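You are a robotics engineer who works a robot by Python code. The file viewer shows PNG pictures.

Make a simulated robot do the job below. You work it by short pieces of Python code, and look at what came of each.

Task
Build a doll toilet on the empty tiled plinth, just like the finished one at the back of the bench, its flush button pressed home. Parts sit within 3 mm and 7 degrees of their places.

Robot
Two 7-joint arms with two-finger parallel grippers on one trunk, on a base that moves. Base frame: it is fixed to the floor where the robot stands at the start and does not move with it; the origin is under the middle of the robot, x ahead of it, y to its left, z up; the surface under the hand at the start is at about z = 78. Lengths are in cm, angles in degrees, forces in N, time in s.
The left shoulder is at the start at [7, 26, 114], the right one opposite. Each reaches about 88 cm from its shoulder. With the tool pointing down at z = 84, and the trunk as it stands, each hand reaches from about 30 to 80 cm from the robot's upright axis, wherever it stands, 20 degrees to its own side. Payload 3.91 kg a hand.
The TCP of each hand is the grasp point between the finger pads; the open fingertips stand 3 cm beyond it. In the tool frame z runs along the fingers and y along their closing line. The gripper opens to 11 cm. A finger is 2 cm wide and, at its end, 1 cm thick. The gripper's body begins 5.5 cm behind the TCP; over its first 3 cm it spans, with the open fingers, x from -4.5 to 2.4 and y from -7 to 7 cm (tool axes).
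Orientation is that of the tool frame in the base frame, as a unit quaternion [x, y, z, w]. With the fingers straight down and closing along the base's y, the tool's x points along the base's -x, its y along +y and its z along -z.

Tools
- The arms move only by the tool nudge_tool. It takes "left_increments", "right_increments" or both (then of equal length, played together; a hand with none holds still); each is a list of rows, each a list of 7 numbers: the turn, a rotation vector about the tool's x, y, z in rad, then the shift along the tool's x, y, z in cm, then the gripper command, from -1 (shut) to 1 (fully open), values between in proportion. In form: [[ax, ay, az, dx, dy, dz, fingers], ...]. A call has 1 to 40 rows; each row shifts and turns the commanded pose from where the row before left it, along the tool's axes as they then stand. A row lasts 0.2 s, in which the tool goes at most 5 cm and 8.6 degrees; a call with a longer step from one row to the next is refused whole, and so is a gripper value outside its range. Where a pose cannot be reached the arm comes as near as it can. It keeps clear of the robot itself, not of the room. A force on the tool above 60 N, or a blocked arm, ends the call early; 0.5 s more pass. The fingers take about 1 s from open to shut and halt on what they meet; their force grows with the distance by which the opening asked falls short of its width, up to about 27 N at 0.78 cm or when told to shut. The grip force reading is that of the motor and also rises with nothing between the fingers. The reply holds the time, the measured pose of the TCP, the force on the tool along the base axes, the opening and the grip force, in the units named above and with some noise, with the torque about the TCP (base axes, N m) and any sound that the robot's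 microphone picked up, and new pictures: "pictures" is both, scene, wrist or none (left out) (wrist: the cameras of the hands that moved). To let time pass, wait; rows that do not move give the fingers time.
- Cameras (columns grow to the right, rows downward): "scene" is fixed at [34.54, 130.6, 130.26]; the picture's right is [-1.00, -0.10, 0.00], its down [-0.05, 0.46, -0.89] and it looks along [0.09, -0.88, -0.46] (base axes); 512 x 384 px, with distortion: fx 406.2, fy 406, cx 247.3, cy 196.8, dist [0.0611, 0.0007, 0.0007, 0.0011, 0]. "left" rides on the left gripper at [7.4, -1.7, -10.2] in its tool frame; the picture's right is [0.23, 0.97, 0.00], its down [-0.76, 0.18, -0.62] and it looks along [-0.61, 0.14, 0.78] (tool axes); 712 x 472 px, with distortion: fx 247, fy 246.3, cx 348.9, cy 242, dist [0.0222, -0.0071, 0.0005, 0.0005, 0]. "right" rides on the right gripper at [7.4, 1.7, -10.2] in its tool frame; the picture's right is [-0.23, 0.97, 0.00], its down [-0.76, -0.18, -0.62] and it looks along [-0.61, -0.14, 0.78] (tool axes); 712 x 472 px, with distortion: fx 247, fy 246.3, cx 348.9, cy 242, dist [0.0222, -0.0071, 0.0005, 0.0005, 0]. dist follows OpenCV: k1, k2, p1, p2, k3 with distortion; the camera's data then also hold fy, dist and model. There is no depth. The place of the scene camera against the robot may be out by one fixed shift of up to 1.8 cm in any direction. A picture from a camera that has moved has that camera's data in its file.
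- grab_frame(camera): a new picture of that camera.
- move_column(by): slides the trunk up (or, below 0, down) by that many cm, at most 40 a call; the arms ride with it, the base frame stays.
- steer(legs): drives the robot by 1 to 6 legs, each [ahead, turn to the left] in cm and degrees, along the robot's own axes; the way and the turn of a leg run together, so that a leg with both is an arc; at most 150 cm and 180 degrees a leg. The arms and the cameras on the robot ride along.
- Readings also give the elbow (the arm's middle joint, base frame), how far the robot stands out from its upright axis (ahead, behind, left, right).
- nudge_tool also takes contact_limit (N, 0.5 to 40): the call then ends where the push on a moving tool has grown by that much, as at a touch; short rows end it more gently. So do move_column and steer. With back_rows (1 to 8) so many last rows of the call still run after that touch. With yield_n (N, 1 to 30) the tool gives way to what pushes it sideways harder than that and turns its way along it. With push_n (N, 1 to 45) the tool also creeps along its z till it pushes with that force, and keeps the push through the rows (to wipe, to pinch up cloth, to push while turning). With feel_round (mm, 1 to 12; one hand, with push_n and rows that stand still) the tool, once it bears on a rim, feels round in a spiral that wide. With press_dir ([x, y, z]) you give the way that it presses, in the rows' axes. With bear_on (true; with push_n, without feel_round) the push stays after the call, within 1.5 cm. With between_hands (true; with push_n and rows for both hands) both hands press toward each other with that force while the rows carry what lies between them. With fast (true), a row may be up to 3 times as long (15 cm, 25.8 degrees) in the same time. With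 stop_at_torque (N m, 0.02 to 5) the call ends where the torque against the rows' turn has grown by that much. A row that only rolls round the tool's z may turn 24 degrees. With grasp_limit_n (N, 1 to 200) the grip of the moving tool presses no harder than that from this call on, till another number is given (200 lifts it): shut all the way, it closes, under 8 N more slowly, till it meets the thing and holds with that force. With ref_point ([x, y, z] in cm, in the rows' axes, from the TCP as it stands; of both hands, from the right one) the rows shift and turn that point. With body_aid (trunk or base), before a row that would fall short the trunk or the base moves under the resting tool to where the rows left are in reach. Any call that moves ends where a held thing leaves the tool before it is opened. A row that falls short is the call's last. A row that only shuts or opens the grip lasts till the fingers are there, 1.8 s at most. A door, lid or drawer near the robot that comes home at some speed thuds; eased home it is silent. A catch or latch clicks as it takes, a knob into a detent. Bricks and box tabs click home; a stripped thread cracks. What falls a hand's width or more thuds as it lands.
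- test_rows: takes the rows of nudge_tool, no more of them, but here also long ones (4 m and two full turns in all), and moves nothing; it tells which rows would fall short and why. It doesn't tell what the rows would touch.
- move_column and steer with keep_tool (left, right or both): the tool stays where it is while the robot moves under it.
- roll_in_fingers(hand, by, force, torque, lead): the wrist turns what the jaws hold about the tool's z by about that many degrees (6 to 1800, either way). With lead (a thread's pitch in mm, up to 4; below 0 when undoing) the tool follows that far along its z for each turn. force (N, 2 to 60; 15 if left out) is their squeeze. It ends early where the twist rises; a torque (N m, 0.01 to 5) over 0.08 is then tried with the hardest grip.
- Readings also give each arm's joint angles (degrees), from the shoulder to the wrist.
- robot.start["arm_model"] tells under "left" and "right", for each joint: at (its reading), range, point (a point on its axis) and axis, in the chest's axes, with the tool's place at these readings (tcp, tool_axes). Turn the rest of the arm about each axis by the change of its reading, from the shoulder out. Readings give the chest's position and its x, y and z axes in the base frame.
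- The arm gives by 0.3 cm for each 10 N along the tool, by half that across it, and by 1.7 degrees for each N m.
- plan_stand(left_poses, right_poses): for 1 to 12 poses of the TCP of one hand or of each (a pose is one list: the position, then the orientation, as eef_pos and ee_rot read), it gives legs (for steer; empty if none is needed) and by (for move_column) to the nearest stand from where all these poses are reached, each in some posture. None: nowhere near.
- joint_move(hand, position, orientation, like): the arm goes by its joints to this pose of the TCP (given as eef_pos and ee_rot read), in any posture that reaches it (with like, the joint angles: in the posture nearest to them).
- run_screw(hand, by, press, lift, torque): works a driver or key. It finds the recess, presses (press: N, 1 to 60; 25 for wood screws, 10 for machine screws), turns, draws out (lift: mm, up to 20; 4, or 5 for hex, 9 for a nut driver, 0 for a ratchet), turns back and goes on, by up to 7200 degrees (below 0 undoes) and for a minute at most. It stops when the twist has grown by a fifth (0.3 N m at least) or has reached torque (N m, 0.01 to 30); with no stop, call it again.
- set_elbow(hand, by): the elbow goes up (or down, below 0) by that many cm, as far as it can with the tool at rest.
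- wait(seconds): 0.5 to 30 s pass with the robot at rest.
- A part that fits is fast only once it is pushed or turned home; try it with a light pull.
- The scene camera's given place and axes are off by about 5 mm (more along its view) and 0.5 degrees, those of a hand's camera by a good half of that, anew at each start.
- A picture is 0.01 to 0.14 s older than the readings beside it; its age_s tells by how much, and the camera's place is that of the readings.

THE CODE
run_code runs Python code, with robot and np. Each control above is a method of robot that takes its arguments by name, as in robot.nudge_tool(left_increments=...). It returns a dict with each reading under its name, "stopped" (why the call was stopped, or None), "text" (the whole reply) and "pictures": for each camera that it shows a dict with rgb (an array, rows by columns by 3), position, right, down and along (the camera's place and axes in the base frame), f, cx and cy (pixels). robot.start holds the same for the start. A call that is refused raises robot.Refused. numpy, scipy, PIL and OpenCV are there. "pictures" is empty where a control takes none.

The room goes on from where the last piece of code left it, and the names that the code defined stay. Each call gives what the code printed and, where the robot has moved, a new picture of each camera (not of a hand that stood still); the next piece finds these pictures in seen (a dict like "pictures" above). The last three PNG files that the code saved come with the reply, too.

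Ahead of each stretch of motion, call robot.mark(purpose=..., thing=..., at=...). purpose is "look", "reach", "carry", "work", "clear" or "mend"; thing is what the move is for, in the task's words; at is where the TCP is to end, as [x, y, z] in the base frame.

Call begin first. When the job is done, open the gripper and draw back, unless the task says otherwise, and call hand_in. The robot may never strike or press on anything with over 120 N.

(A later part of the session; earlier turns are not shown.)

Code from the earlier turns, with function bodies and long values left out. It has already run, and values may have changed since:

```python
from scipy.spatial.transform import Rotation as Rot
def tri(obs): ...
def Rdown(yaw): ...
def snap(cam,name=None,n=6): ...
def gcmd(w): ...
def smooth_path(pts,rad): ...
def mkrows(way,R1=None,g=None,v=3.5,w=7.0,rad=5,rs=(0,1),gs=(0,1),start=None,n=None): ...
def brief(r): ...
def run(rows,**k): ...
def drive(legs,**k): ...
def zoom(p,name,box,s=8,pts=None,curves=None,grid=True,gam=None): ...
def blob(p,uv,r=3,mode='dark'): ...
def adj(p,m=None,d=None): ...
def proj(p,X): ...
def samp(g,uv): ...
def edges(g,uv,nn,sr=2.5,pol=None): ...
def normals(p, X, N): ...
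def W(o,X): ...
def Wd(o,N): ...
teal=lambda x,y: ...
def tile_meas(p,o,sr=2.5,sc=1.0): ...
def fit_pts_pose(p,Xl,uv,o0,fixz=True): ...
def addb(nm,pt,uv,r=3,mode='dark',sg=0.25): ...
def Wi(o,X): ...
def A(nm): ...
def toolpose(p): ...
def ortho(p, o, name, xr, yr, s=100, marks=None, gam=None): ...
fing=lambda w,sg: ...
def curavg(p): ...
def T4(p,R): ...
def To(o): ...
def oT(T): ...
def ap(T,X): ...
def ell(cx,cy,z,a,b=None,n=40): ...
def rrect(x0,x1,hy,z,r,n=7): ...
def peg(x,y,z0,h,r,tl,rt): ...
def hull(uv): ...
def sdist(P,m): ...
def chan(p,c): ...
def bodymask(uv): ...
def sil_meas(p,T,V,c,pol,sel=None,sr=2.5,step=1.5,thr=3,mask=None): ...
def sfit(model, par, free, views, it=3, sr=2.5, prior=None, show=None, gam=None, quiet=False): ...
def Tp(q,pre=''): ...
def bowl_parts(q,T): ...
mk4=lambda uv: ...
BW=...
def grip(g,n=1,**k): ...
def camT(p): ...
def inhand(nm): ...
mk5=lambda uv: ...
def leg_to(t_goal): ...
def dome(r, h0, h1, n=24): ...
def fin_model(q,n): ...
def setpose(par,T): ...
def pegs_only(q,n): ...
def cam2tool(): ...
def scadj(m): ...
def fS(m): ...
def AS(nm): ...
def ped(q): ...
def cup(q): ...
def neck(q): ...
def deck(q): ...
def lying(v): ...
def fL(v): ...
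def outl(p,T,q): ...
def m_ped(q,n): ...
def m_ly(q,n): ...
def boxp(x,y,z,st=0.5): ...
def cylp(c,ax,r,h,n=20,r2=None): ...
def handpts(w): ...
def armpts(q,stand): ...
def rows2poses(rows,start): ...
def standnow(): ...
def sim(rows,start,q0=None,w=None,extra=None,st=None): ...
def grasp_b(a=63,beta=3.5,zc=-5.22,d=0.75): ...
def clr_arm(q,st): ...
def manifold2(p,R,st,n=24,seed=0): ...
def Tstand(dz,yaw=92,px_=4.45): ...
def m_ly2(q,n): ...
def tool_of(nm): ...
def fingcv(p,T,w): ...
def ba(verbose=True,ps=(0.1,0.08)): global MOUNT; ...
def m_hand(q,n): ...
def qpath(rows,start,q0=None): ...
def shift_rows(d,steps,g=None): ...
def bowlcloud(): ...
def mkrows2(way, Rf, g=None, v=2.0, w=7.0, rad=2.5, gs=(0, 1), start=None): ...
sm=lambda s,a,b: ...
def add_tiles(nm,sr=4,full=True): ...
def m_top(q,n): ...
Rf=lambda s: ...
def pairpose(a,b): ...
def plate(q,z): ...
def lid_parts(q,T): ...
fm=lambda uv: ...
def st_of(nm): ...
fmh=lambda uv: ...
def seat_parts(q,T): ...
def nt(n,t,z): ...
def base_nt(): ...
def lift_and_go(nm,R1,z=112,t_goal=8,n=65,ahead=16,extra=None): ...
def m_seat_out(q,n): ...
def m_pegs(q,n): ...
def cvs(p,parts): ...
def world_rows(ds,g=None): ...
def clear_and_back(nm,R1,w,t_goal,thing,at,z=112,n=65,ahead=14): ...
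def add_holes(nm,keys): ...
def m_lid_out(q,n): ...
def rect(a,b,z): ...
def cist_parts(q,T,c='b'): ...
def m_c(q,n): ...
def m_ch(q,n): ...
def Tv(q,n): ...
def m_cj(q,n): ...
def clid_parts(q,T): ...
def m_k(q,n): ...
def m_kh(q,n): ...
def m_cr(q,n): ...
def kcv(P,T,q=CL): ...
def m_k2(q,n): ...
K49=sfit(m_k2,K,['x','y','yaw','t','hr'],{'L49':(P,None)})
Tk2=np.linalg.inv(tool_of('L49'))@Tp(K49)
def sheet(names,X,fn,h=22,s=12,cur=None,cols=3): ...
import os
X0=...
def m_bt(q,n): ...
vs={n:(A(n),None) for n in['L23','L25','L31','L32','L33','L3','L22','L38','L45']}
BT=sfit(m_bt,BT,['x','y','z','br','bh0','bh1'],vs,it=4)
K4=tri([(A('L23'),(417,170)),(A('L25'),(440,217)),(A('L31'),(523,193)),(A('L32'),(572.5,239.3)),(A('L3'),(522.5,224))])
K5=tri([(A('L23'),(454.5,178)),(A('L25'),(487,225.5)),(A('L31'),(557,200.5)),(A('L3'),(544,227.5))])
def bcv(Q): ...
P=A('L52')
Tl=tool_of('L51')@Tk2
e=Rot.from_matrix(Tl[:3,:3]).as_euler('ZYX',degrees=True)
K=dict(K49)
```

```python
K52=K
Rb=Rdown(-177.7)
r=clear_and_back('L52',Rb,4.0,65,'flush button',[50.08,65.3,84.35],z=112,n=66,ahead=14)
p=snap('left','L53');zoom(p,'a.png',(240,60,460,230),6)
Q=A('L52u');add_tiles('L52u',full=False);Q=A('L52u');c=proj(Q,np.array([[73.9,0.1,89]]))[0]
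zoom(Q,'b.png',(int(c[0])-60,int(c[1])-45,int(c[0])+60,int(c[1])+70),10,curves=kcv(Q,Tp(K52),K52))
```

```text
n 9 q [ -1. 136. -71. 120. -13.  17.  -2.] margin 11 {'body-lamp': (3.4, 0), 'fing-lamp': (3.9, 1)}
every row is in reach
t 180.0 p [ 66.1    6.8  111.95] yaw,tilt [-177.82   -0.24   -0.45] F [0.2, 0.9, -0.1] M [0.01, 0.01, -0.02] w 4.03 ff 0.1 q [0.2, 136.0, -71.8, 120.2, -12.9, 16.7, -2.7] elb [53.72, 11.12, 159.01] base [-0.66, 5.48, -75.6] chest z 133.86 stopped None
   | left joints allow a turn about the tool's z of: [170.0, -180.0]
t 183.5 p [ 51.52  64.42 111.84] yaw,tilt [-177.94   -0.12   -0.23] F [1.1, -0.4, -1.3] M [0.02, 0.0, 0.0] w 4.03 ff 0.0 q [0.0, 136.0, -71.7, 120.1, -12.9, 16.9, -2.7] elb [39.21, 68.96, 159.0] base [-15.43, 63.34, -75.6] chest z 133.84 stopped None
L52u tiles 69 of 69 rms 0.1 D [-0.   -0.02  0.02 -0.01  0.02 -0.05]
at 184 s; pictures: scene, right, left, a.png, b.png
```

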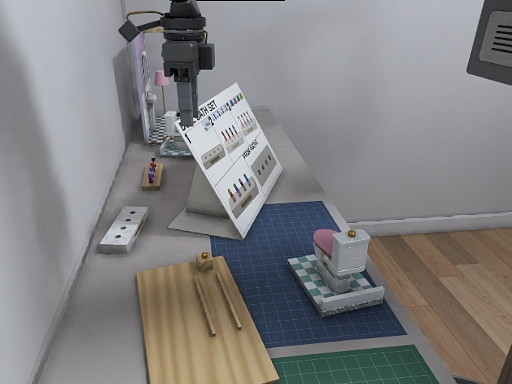

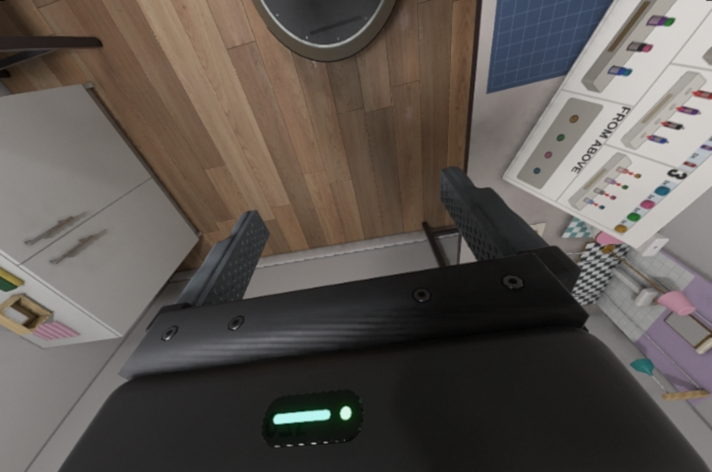

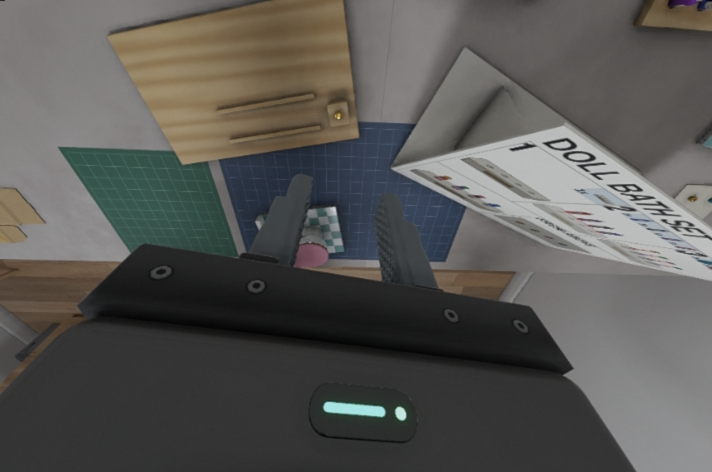

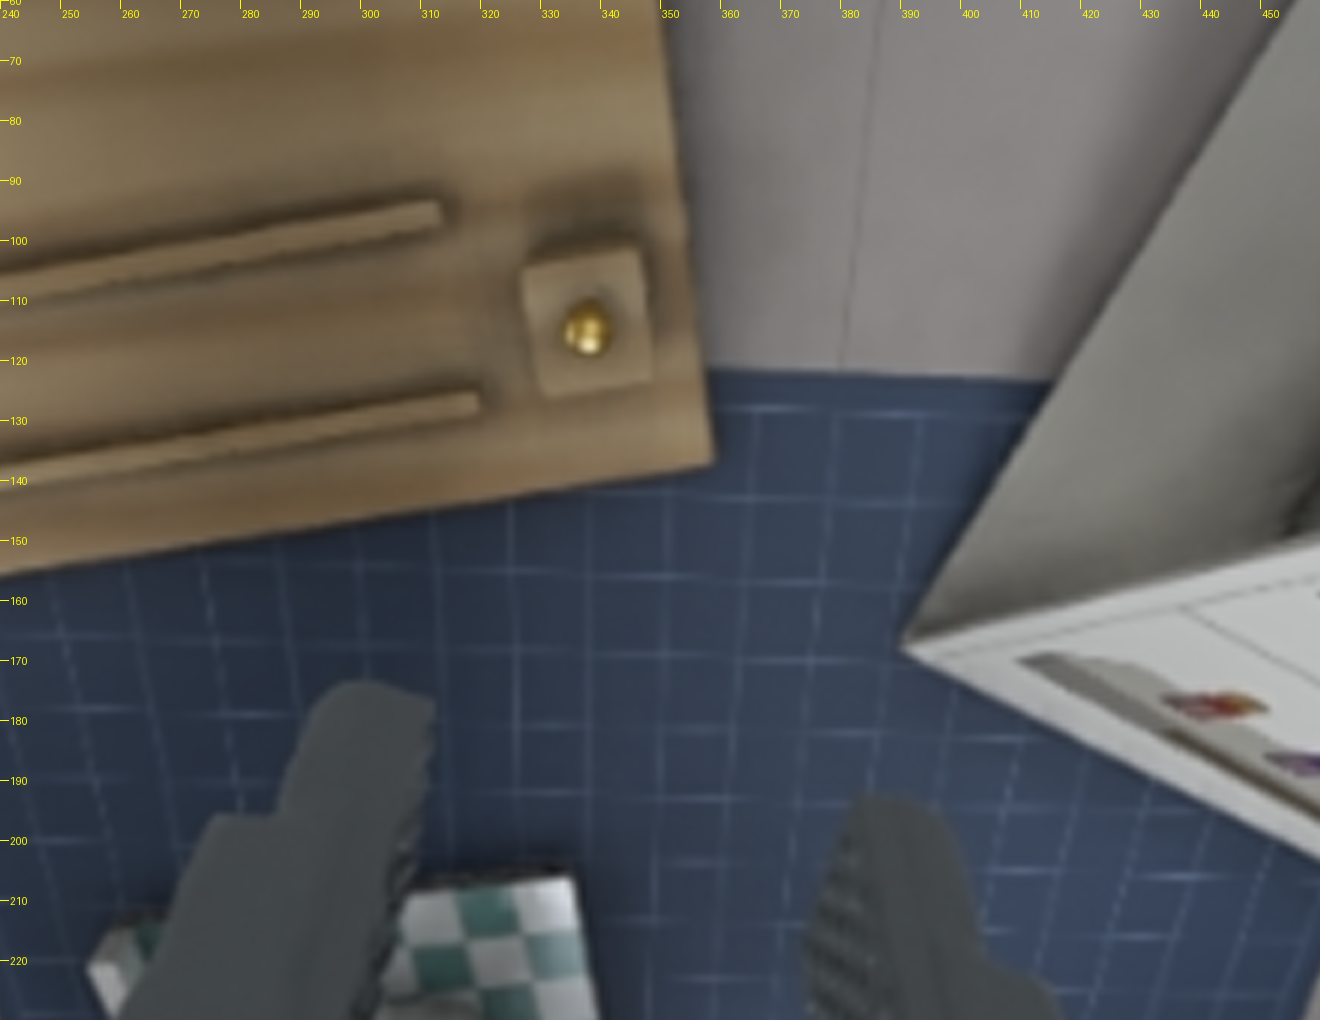

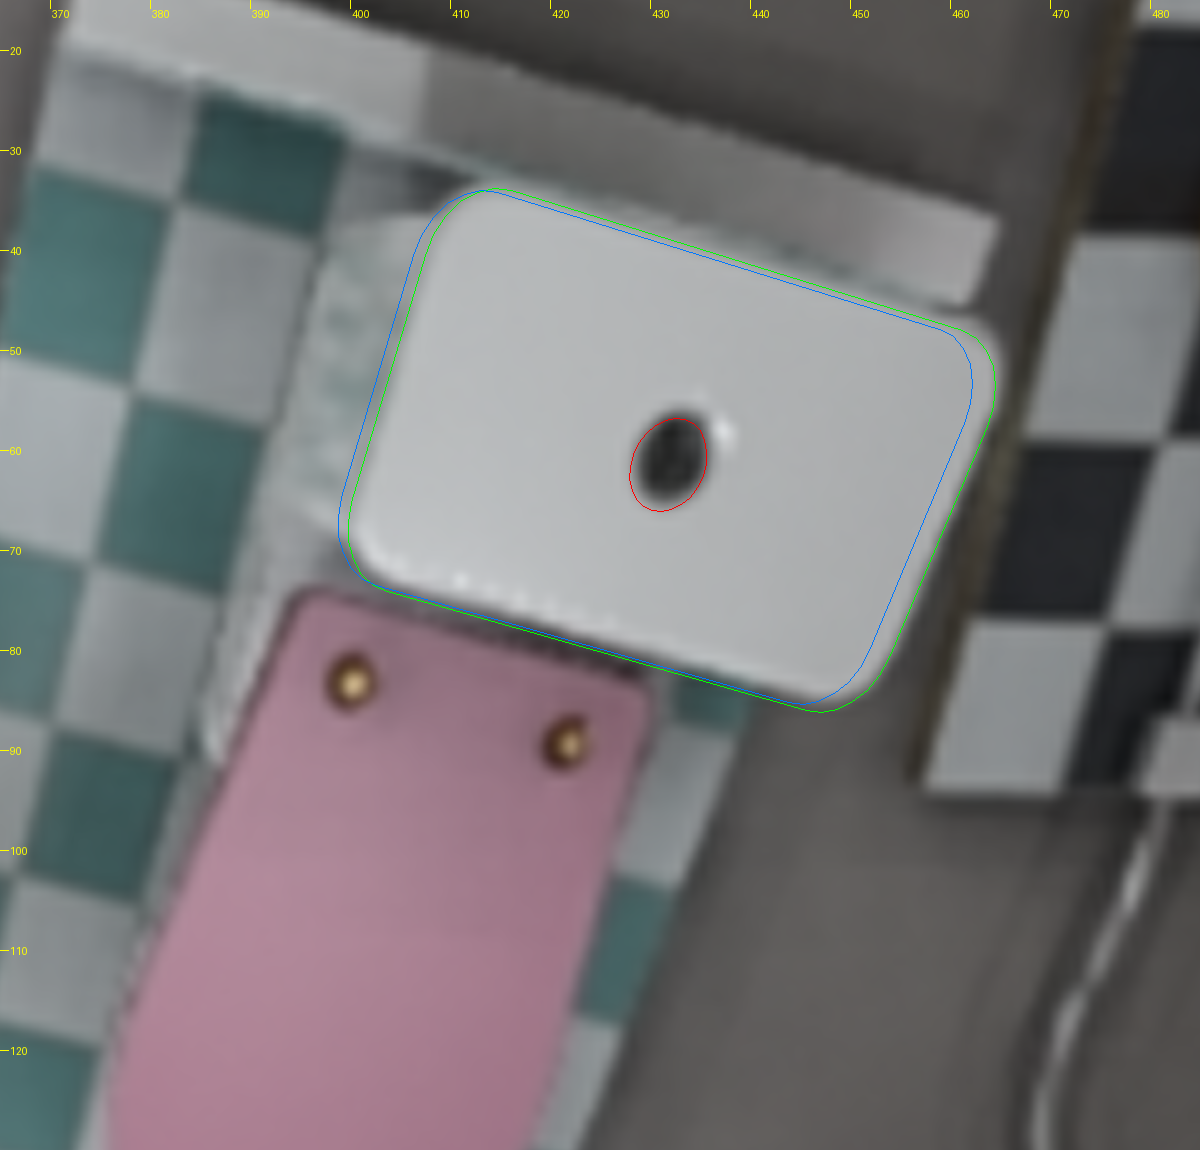

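```python
P=A('L53');B53=sfit(m_bt,BT,['x','y'],{'L53':(P,None)})
st0=st_of('L53');gp=np.array([B53['x'],B53['y'],87.6])
rows=mkrows([gp+[0,0,10],gp],Rb,g=gcmd(3.0),v=3.0,rad=7,start=st0)
sim(rows,st0);t=robot.test_rows(left_increments=rows)['text'];print(t);assert t.startswith('every')
r=run(rows)
p=snap('left','L54',n=10);P=A('L54')
B54=sfit(m_bt,B53,['x','y'],{'L54':(P,None)},show={'a.png':('L54',(300,130,400,220),12)})
B54b=sfit(m_bt,B54,['x','y','z','bh0','bh1','br'],{'L54':(P,None),'L53':(A('L53'),None)})
print(tool_of('L54'))
```

```text
L53 0 19 med 0.18 sd 0.54
{'x': '50.018(0.023)', 'y': '65.216(0.019)'}
n 10 q [ -6.  99. -70. 104. -14.  -4.  -8.] margin 13 {}
every row is in reach
t 186.0 p [50.21 65.32 87.6 ] yaw,tilt [-177.94   -0.12   -0.23] F [0.0, 1.0, 0.2] M [-0.03, -0.02, -0.01] w 3.05 ff 0.1 q [-4.5, 99.3, -71.2, 104.0, -13.9, -4.4, -8.1] elb [48.36, 71.23, 136.94] base [-15.42, 63.33, -75.6] chest z 133.81 stopped None
   | left joints allow a turn about the tool's z of: [160.0, -180.0]
   L54 0 37 med 0.12 sd 0.14
{'x': '50.073(0.007)', 'y': '65.320(0.006)'}
   L54 0 40 med -0.02 sd 0.23
   L53 0 18 med 0.26 sd 0.25
{'x': '49.902(0.045)', 'y': '65.277(0.013)', 'z': '80.899(0.105)', 'bh0': '0.540(0.158)', 'bh1': '0.330(0.523)', 'br': '0.639(0.011)'}
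[[ 1.    0.04 -0.   50.1 ]
 [ 0.04 -1.   -0.01 65.48]
 [-0.    0.01 -1.   87.7 ]
 [ 0.    0.    0.    1.  ]]
at 186 s; pictures: scene, left, a.png
```

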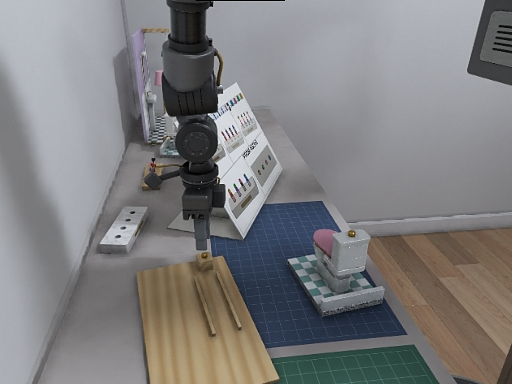

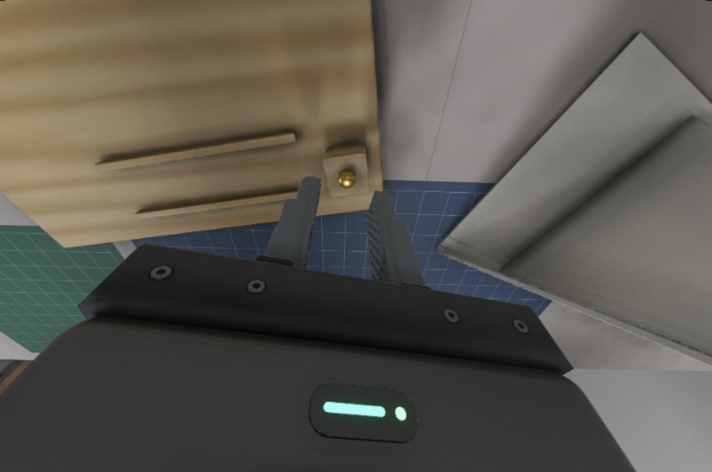

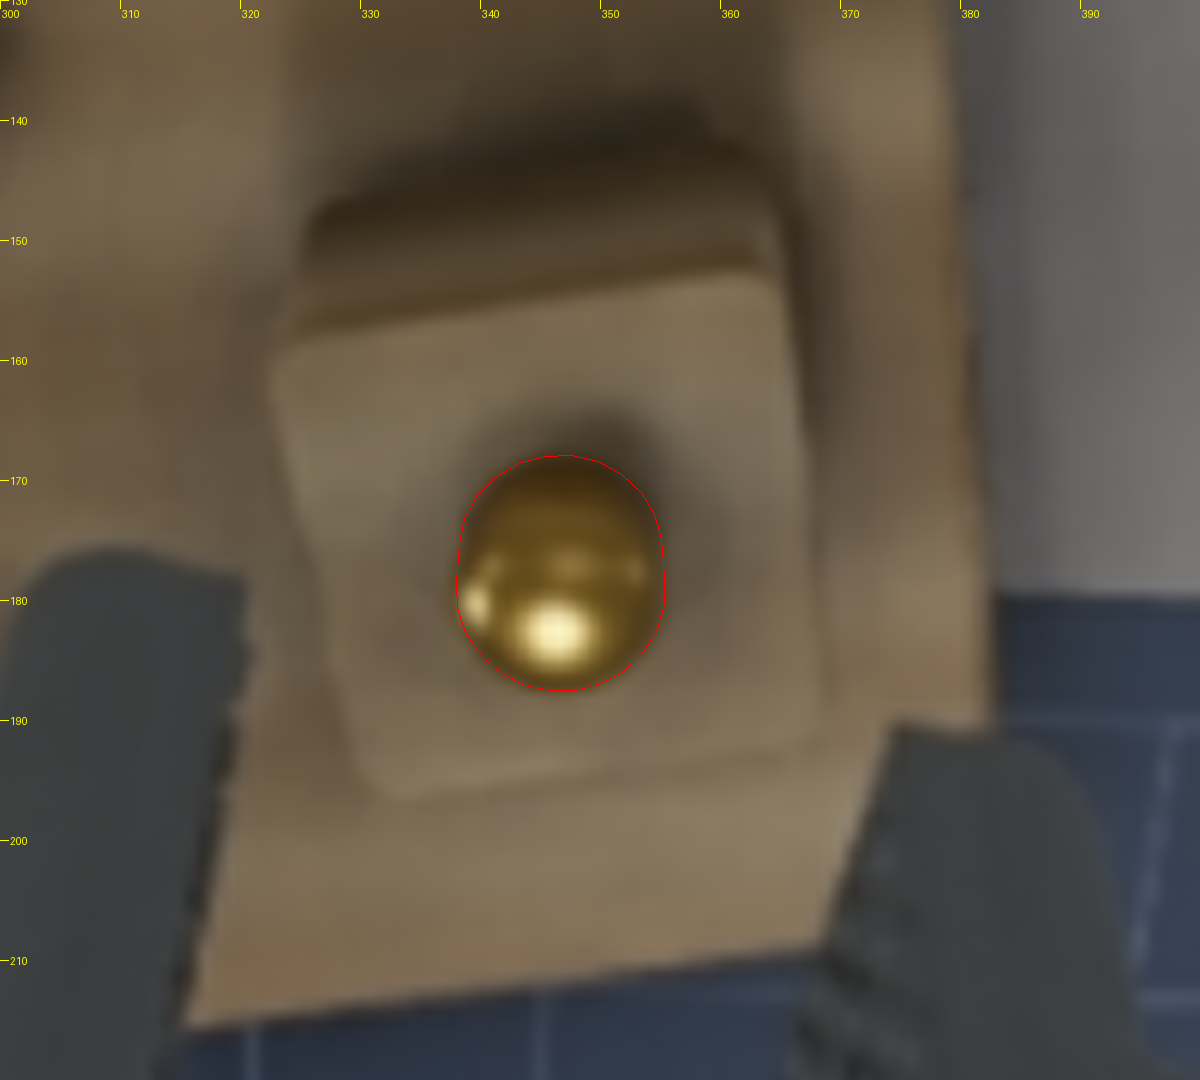

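```python
st0=st_of('L54');gp=np.array([50.02,65.31,84.9])
rows=mkrows([gp],Rb,g=gcmd(2.2),v=0.9,start=st0)
gg=rows[-1][6]
rows+=[[0,0,0,0,0,0.13,gg]]*9+[[0,0,0,0,0,-0.1,gg]]
r=run(rows,contact_limit=3,back_rows=1)
p=snap('left','L55',n=10);P=A('L55');T=tool_of('L55');print(T)
q=dict(BT);q['z']=T[2,3]-3.05;q['x']=50.02;q['y']=65.31
B55=sfit(m_bt,q,['x','y'],{'L55':(P,None)},show={'a.png':('L55',(295,150,395,240),12)})
print(np.linalg.inv(T)@Tp(B55))
```

```text
t 189.4 p [50.   65.27 84.2 ] yaw,tilt [-177.48   -0.34    0.24] F [0.0, 0.0, 0.0] M [-0.01, 0.01, 0.01] w 2.23 ff 0.1 q [-4.4, 94.1, -69.9, 99.7, -16.0, -5.6, -8.9] elb [48.26, 71.16, 133.63] base [-15.42, 63.33, -75.6] chest z 133.81 stopped None
   | left joints allow a turn about the tool's z of: [160.0, -180.0]
   | a touch in row 11; it went on from row 14
[[ 1.    0.05  0.   49.98]
 [ 0.05 -1.    0.   65.17]
 [ 0.   -0.   -1.   84.33]
 [ 0.    0.    0.    1.  ]]
   L55 0 46 med 0.04 sd 0.57
{'x': '50.060(0.006)', 'y': '65.253(0.005)'}
[[ 0.93 -0.36  0.    0.07]
 [-0.36 -0.93 -0.   -0.07]
 [ 0.    0.   -1.    3.05]
 [ 0.    0.    0.    1.  ]]
at 189 s; pictures: scene, left, a.png
```

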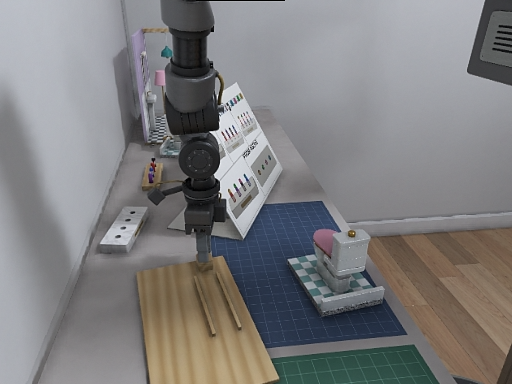

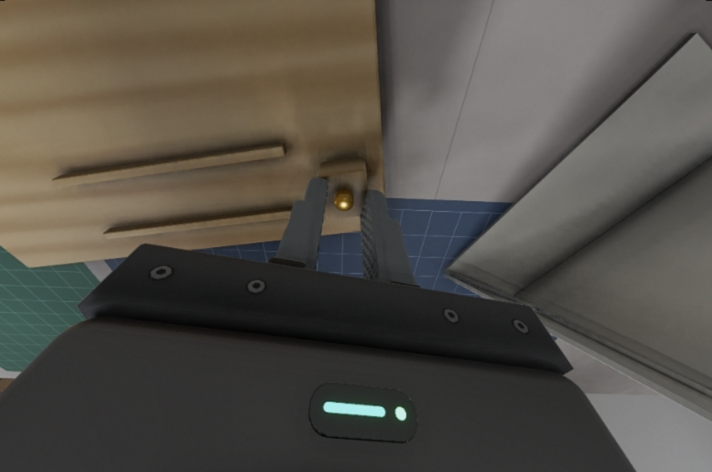

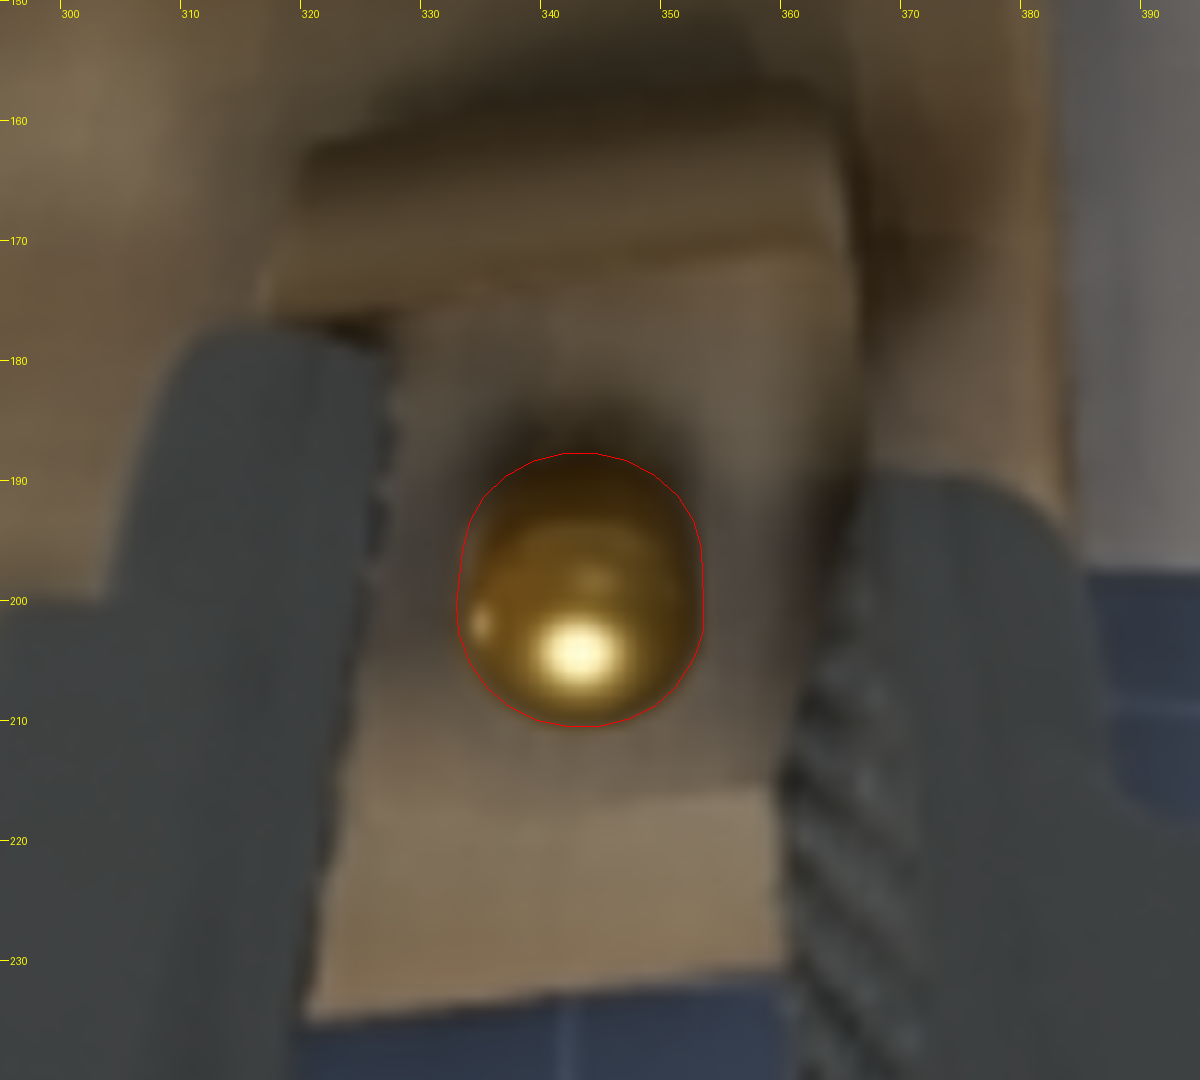

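```python
r=run([[0,0,0,0.02,-0.06,0,gcmd(1.8)],[0,0,0,0,0,0,-1.0],[0,0,0,0,0,0,-1.0],[0,0,0,0,0,0,-1.0]])
print(r.get('left_mean force'))
p=snap('left','L56',n=10);P=A('L56');T=tool_of('L56');print(T)
q=dict(B55);q['z']=T[2,3]-3.1
B56=sfit(m_bt,q,['x','y'],{'L56':(P,None)},show={'a.png':('L56',(295,150,395,240),12)})
print(np.linalg.inv(T)@Tp(B56))
```

```text
t 190.8 p [50.14 65.34 84.43] yaw,tilt [-177.48   -0.34    0.24] F [0.5, -0.8, 0.5] M [0.02, 0.01, 0.02] w 1.01 ff 27.1 q [-4.5, 94.2, -70.0, 99.6, -15.8, -5.4, -8.9] elb [48.26, 71.16, 133.63] base [-15.42, 63.33, -75.6] chest z 133.81 stopped None
   | left joints allow a turn about the tool's z of: [160.0, -180.0]
[0.02, 0.13, -0.09]
[[ 1.    0.05  0.   50.08]
 [ 0.05 -1.    0.   65.38]
 [ 0.   -0.   -1.   84.39]
 [ 0.    0.    0.    1.  ]]
   L56 0 30 med 0.28 sd 0.81
{'x': '50.172(0.016)', 'y': '65.294(0.010)'}
[[ 0.93 -0.36  0.    0.08]
 [-0.36 -0.93 -0.    0.1 ]
 [ 0.    0.   -1.    3.1 ]
 [ 0.    0.    0.    1.  ]]
at 191 s; pictures: scene, left, a.png
```

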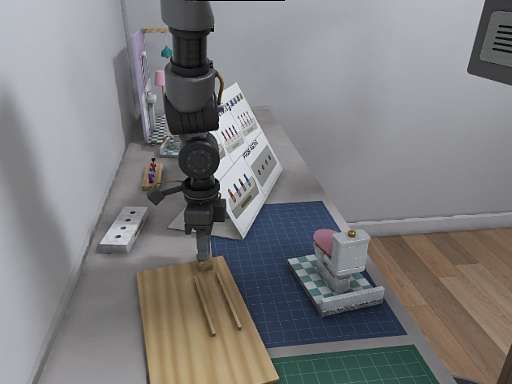

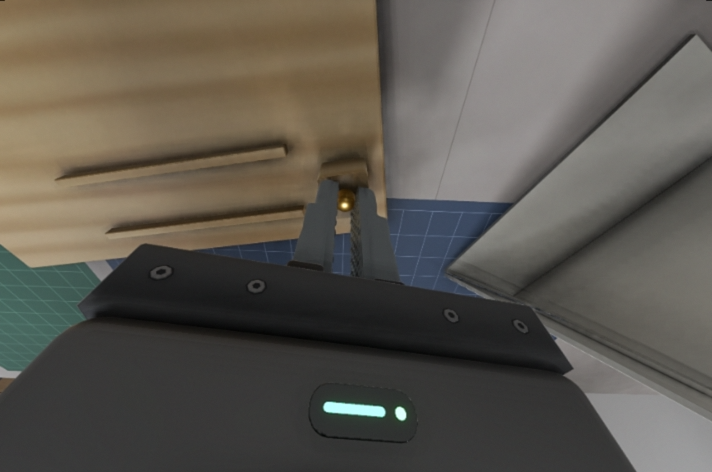

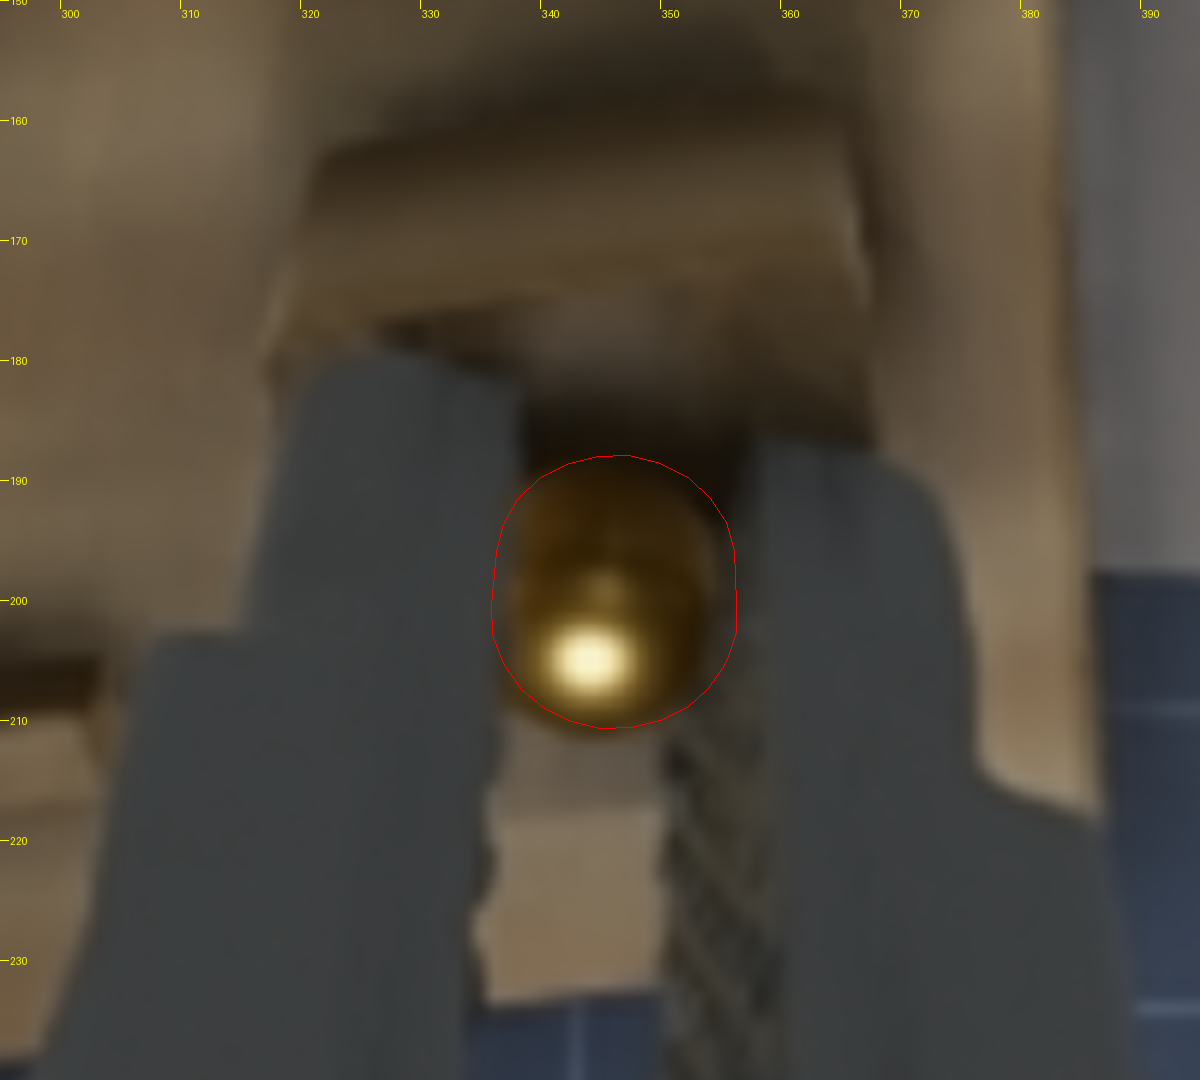

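```python
robot.mark(purpose='carry',thing='flush button',at=[73.85,0.08,94.75])
r=run(world_rows([[0,0,0.25],[0,0,0.4]]+[[0,0,0.5]]*7),contact_limit=6)
p=snap('left','L57',n=10);P=A('L57');T=tool_of('L57');print(T)
zoom(P,'a.png',(295,140,395,240),12)
s=snap('scene','S57',n=16);S=AS('S57');c=proj(S,T[:3,3][None]+[0,0,-4])[0];print(c)
zoom(S,'b.png',(int(c[0])-25,int(c[1])-25,int(c[0])+25,int(c[1])+35),18,pts=proj(S,T[:3,3]+np.array([[0,0,-3],[0,0,-4],[0,0,-5]])))
```

```text
t 193.0 p [50.03 65.17 88.48] yaw,tilt [-177.48   -0.34    0.24] F [-0.2, 0.9, 0.0] M [0.0, -0.02, -0.02] w 1.01 ff 27.3 q [-4.4, 100.6, -70.6, 105.6, -14.9, -4.8, -7.0] elb [48.18, 70.82, 138.02] base [-15.42, 63.33, -75.6] chest z 133.81 stopped None
   | left joints allow a turn about the tool's z of: [170.0, -180.0]
[[ 1.    0.05  0.   49.87]
 [ 0.05 -1.    0.   65.48]
 [ 0.   -0.   -1.   88.47]
 [ 0.    0.    0.    1.  ]]
[204.58 242.55]
at 193 s; pictures: scene, left, a.png, b.png
```

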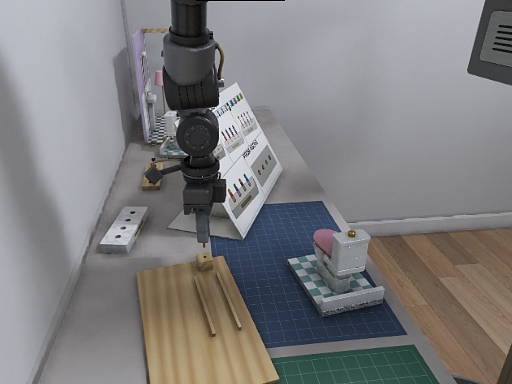

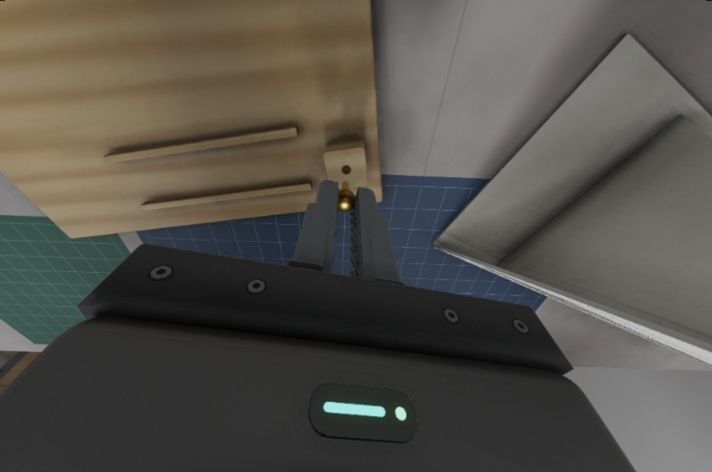

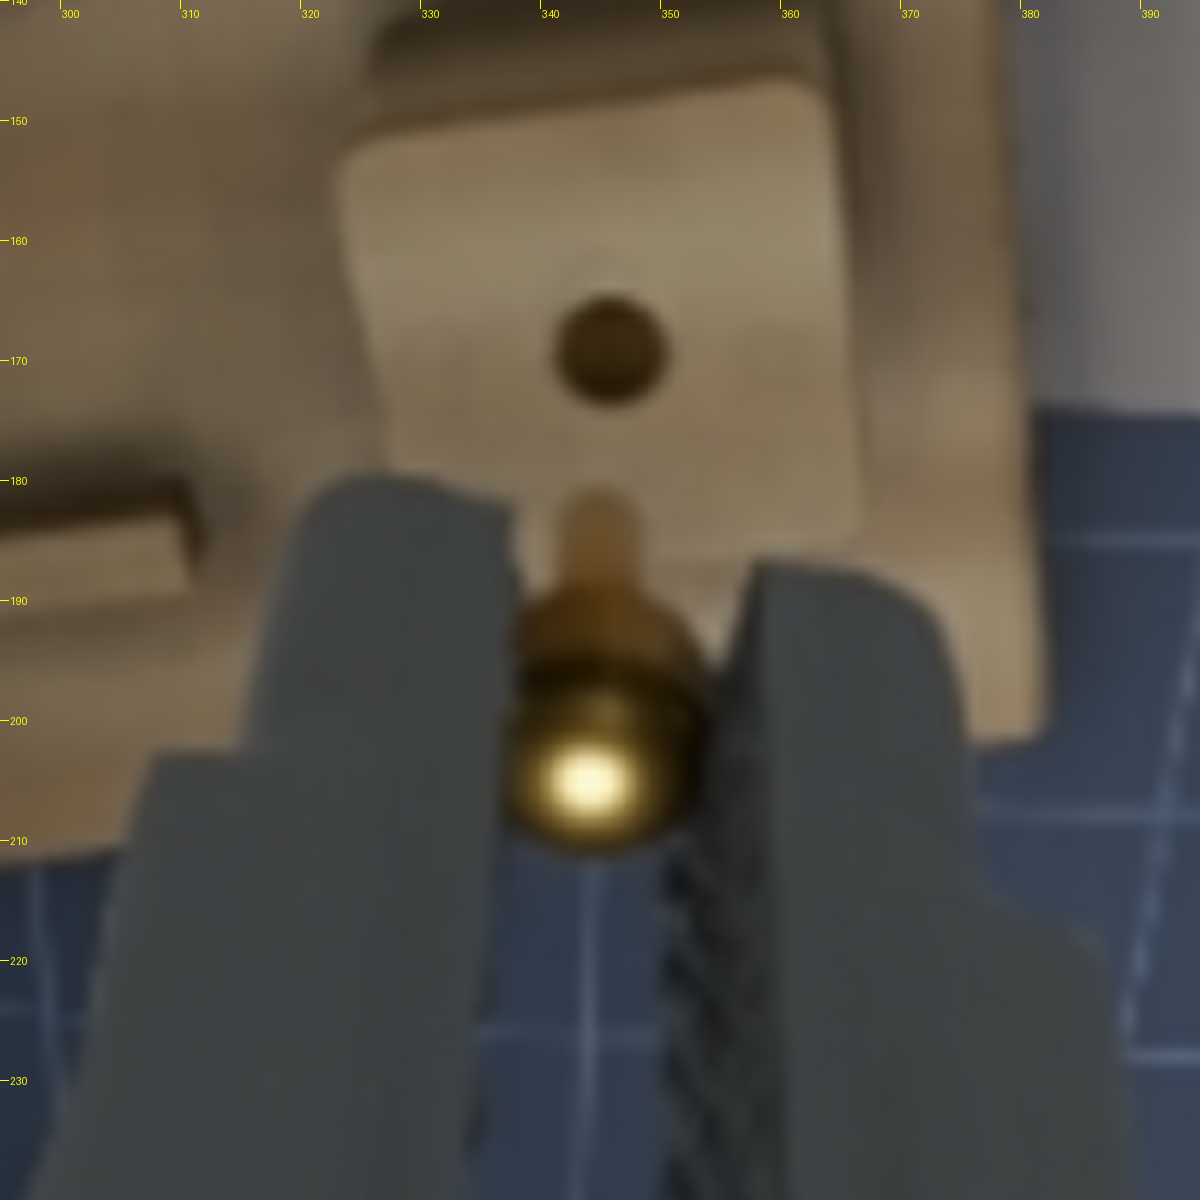

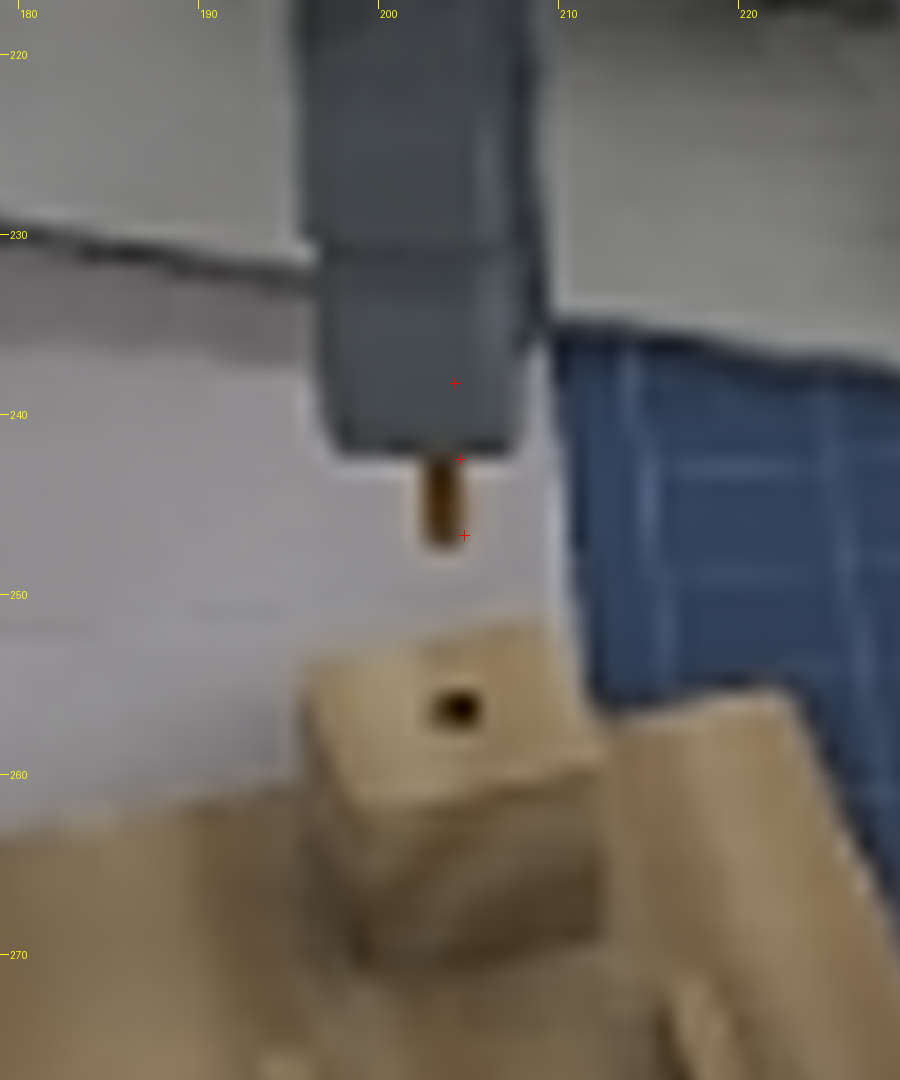

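```python
T57=tool_of('L57')
Fl=np.diag([1.,-1,-1,1])
def inhand(q): return T4([q['x'],q['y'],q['z']],np.eye(3))@Fl@To([0,0,0,0,q['pit'],q['rol']])
def stem(q): return np.vstack([ell(0,0,0,q['sr'],n=20),ell(0,0,-q['L']+0.12,q['sr'],n=20),ell(0,0,-q['L'],q['sr']-0.08,n=20)])
def m_bh(q,n):
    T=tool_of(n)@inhand(q)
    return [(T,dome(q['br'],q['bh0'],q['bh1']),'b',1,lambda X:((X[:,0]<-0.25)&(np.abs(X[:,1])<0.36))|((X[:,0]>0.3)&(X[:,2]<0.1)&(np.abs(X[:,1]+0.1)>0.0)&(np.abs(X[:,1])>0.2)&(np.abs(X[:,1])<0.5))),
            (T,stem(q),'b',1,lambda X:X[:,2]<-1.05)]
IH=dict(x=0.05,y=0.02,z=3.1,pit=0,rol=0,br=0.58,bh0=0.55,bh1=0.3,sr=0.24,L=2.0)
IH=sfit(m_bh,IH,['x','y','br','sr','L','rol'],{'L57':(P,None)},prior={'br':0.03,'rol':2},show={'a.png':('L57',(315,160,375,220),18)},it=4)
# hole in the block, for the hole-to-stem comparison
def m_bo(q,n): return [(Tp(q),ell(0,0,0,q['hr'],n=24),'y',1,None)]
HO=sfit(m_bo,dict(x=50.0,y=65.3,z=81.27,yaw=0,pit=0,rol=0,hr=0.33),['x','y','hr'],{'L57':(P,None)})
print((T57@inhand(IH))[:3,3],ap(T57@inhand(IH),np.array([[0,0,-IH['L']]])))
S=AS('S57');print(proj(S,np.array([[HO['x'],HO['y'],HO['z']]])),proj(S,ap(T57@inhand(IH),np.array([[0,0,-IH['L']],[0,0,-1.0]]))))
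```

```text
L57 0 16 med 0.02 sd 0.16
   L57 1 17 med -0.01 sd 0.25
{'x': '0.007(0.007)', 'y': '0.008(0.010)', 'br': '0.609(0.006)', 'sr': '0.239(0.007)', 'L': '2.021(0.035)', 'rol': '0.131(0.362)'}
   L57 0 20 med 0.01 sd 0.06
{'x': '50.026(0.007)', 'y': '65.503(0.007)', 'hr': '0.345(0.005)'}
[49.89 65.49 85.37] [[49.89 65.5  83.35]]
[[204.6  255.91]] [[204.76 247.32]
 [204.52 243.  ]]
at 193 s; pictures: a.png
```

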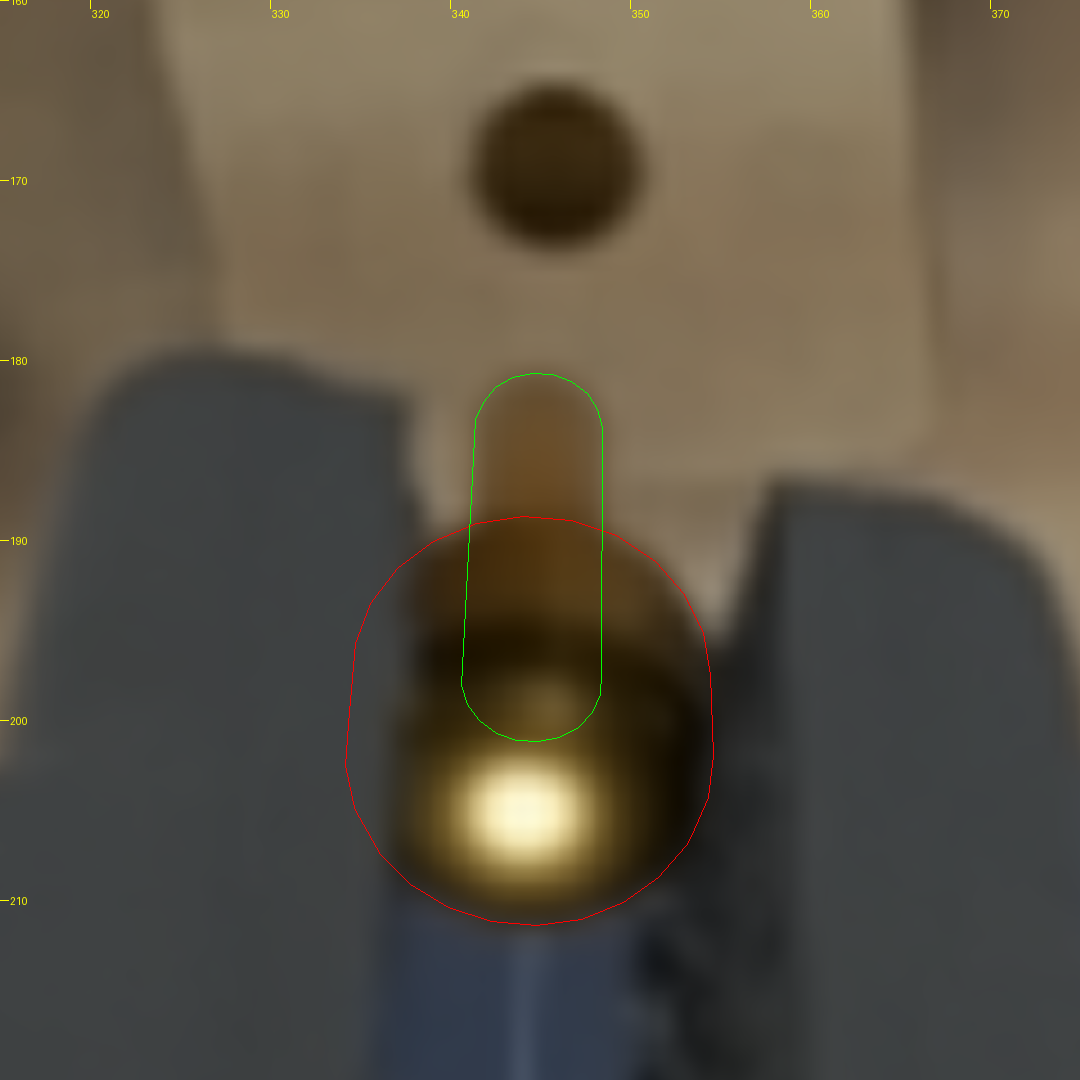

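```python
S=AS('S57');a=S['rgbf']
for y in range(236,249): print(y,np.round(a[y,193:212,2]).astype(int))
for nm,X in(('near finger tip outer',[[1,-1.5,2.6],[-1,-1.5,2.6]]),('near inner',[[1,-0.5,2.6],[-1,-0.5,2.6]]),('far inner',[[1,0.5,2.6],[-1,0.5,2.6]]),('far outer',[[1,1.5,2.6],[-1,1.5,2.6]]),('stem',[[0,0,4.2],[0,0,4.6],[0,0,5.1]])):
    print(nm,proj(S,ap(T57,np.array(X,float))).round(2).tolist())
```

```text
236 [103 104 105 108  69  77  80  81  81  81  80  80  81  91  92  66  89  44
  49]
237 [112 111 112 112  70  74  79  81  80  80  81  80  81  89  91  94 134  54
  64]
238 [141 140 142 131  79  74  78  80  80  79  79  80  80  86  90 109 141  64
  75]
239 [144 144 146 152  90  71  77  80  79  78  79  79  80  85  88 110 143  91
  79]
240 [145 144 145 151  95  68  76  78  78  79  79  78  78  84  87 114 149  94
  81]
241 [145 145 145 150 117  60  69  72  72  73  74  74  75  76  81 117 152 107
  80]
242 [146 146 146 149 147  87  78  80  61  60  59  59  60  58  76 137 154 132
  79]
243 [148 148 147 146 149 152 154 157 157 133  36  37 130 155 152 149 150 135
  78]
244 [147 147 147 147 146 146 147 146 146 136  26  25 118 145 145 144 149 152
  77]
245 [148 149 149 148 146 145 145 144 144 134  31  27 108 142 143 145 150 160
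  74]
246 [149 148 149 149 147 147 146 146 145 135  38  34 111 142 143 144 149 168
  74]
247 [150 149 147 148 147 147 147 145 145 140  72  55 127 142 143 144 148 164
  71]
248 [149 150 150 149 148 147 146 146 145 146 140 138 144 143 143 143 148 164
  94]
near finger tip outer [[197.86, 240.62], [208.14, 240.93]]
near inner [[198.72, 237.82], [208.89, 238.12]]
far inner [[199.55, 235.08], [209.61, 235.38]]
far outer [[200.37, 232.4], [210.32, 232.69]]
stem [[204.58, 243.44], [204.67, 245.13], [204.79, 247.24]]
at 193 s; pictures: none, as the robot has not moved
```

```python
st0=st_of('L57');p0=st0[0];bn,bt,h=base_nt()
rows=mkrows([p0+[0,0,14],nt(68,bt-14,113.5)],Rb,v=3.0,w=6,rad=10,start=st0)
sim(rows,st0,w=1.0,extra=np.array([[0,0,5.1]]));t=robot.test_rows(left_increments=rows)['text'];print(t);assert t.startswith('every')
r=run(rows);assert r['stopped'] is None and r['left_grip_width']>0.5
bn,bt,h=base_nt();r=drive([[float(bt-6),0]])
p=snap('left','L58',n=8);add_tiles('L58',full=False);P=A('L58')
zoom(P,'a.png',(300,60,480,230),7,curves=kcv(P,Tp(K52),K52)+[hull(proj(P,ap(T_,V)))[0] for T_,V,*_ in m_bh(IH,'L58')])
```

```text
n 11 q [  0. 136. -72. 113. -14.  24.  -5.] margin 11 {}
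every row is in reach
t 195.8 p [ 54.76  65.08 113.6 ] yaw,tilt [-177.94    0.01    0.34] F [0.6, -1.0, -0.8] M [0.02, 0.02, -0.02] w 1.01 ff 27.0 q [1.2, 135.8, -70.9, 113.3, -15.9, 23.4, -4.7] elb [38.97, 69.35, 158.96] base [-15.42, 63.33, -75.6] chest z 133.81 stopped None
   | left joints allow a turn about the tool's z of: [170.0, -180.0]
t 199.0 p [ 69.23   7.73 113.56] yaw,tilt [-177.82   -0.11    0.46] F [-0.1, -0.3, 0.0] M [0.04, 0.03, -0.05] w 1.01 ff 27.1 q [1.1, 135.7, -70.9, 113.3, -15.9, 23.3, -4.7] elb [53.43, 12.26, 158.83] base [-0.97, 6.28, -75.8] chest z 133.82 stopped None
L58 tiles 65 of 69 rms 0.11 D [-0.01  0.02 -0.13 -0.04  0.04 -0.13]
at 199 s; pictures: scene, right, left, a.png
```

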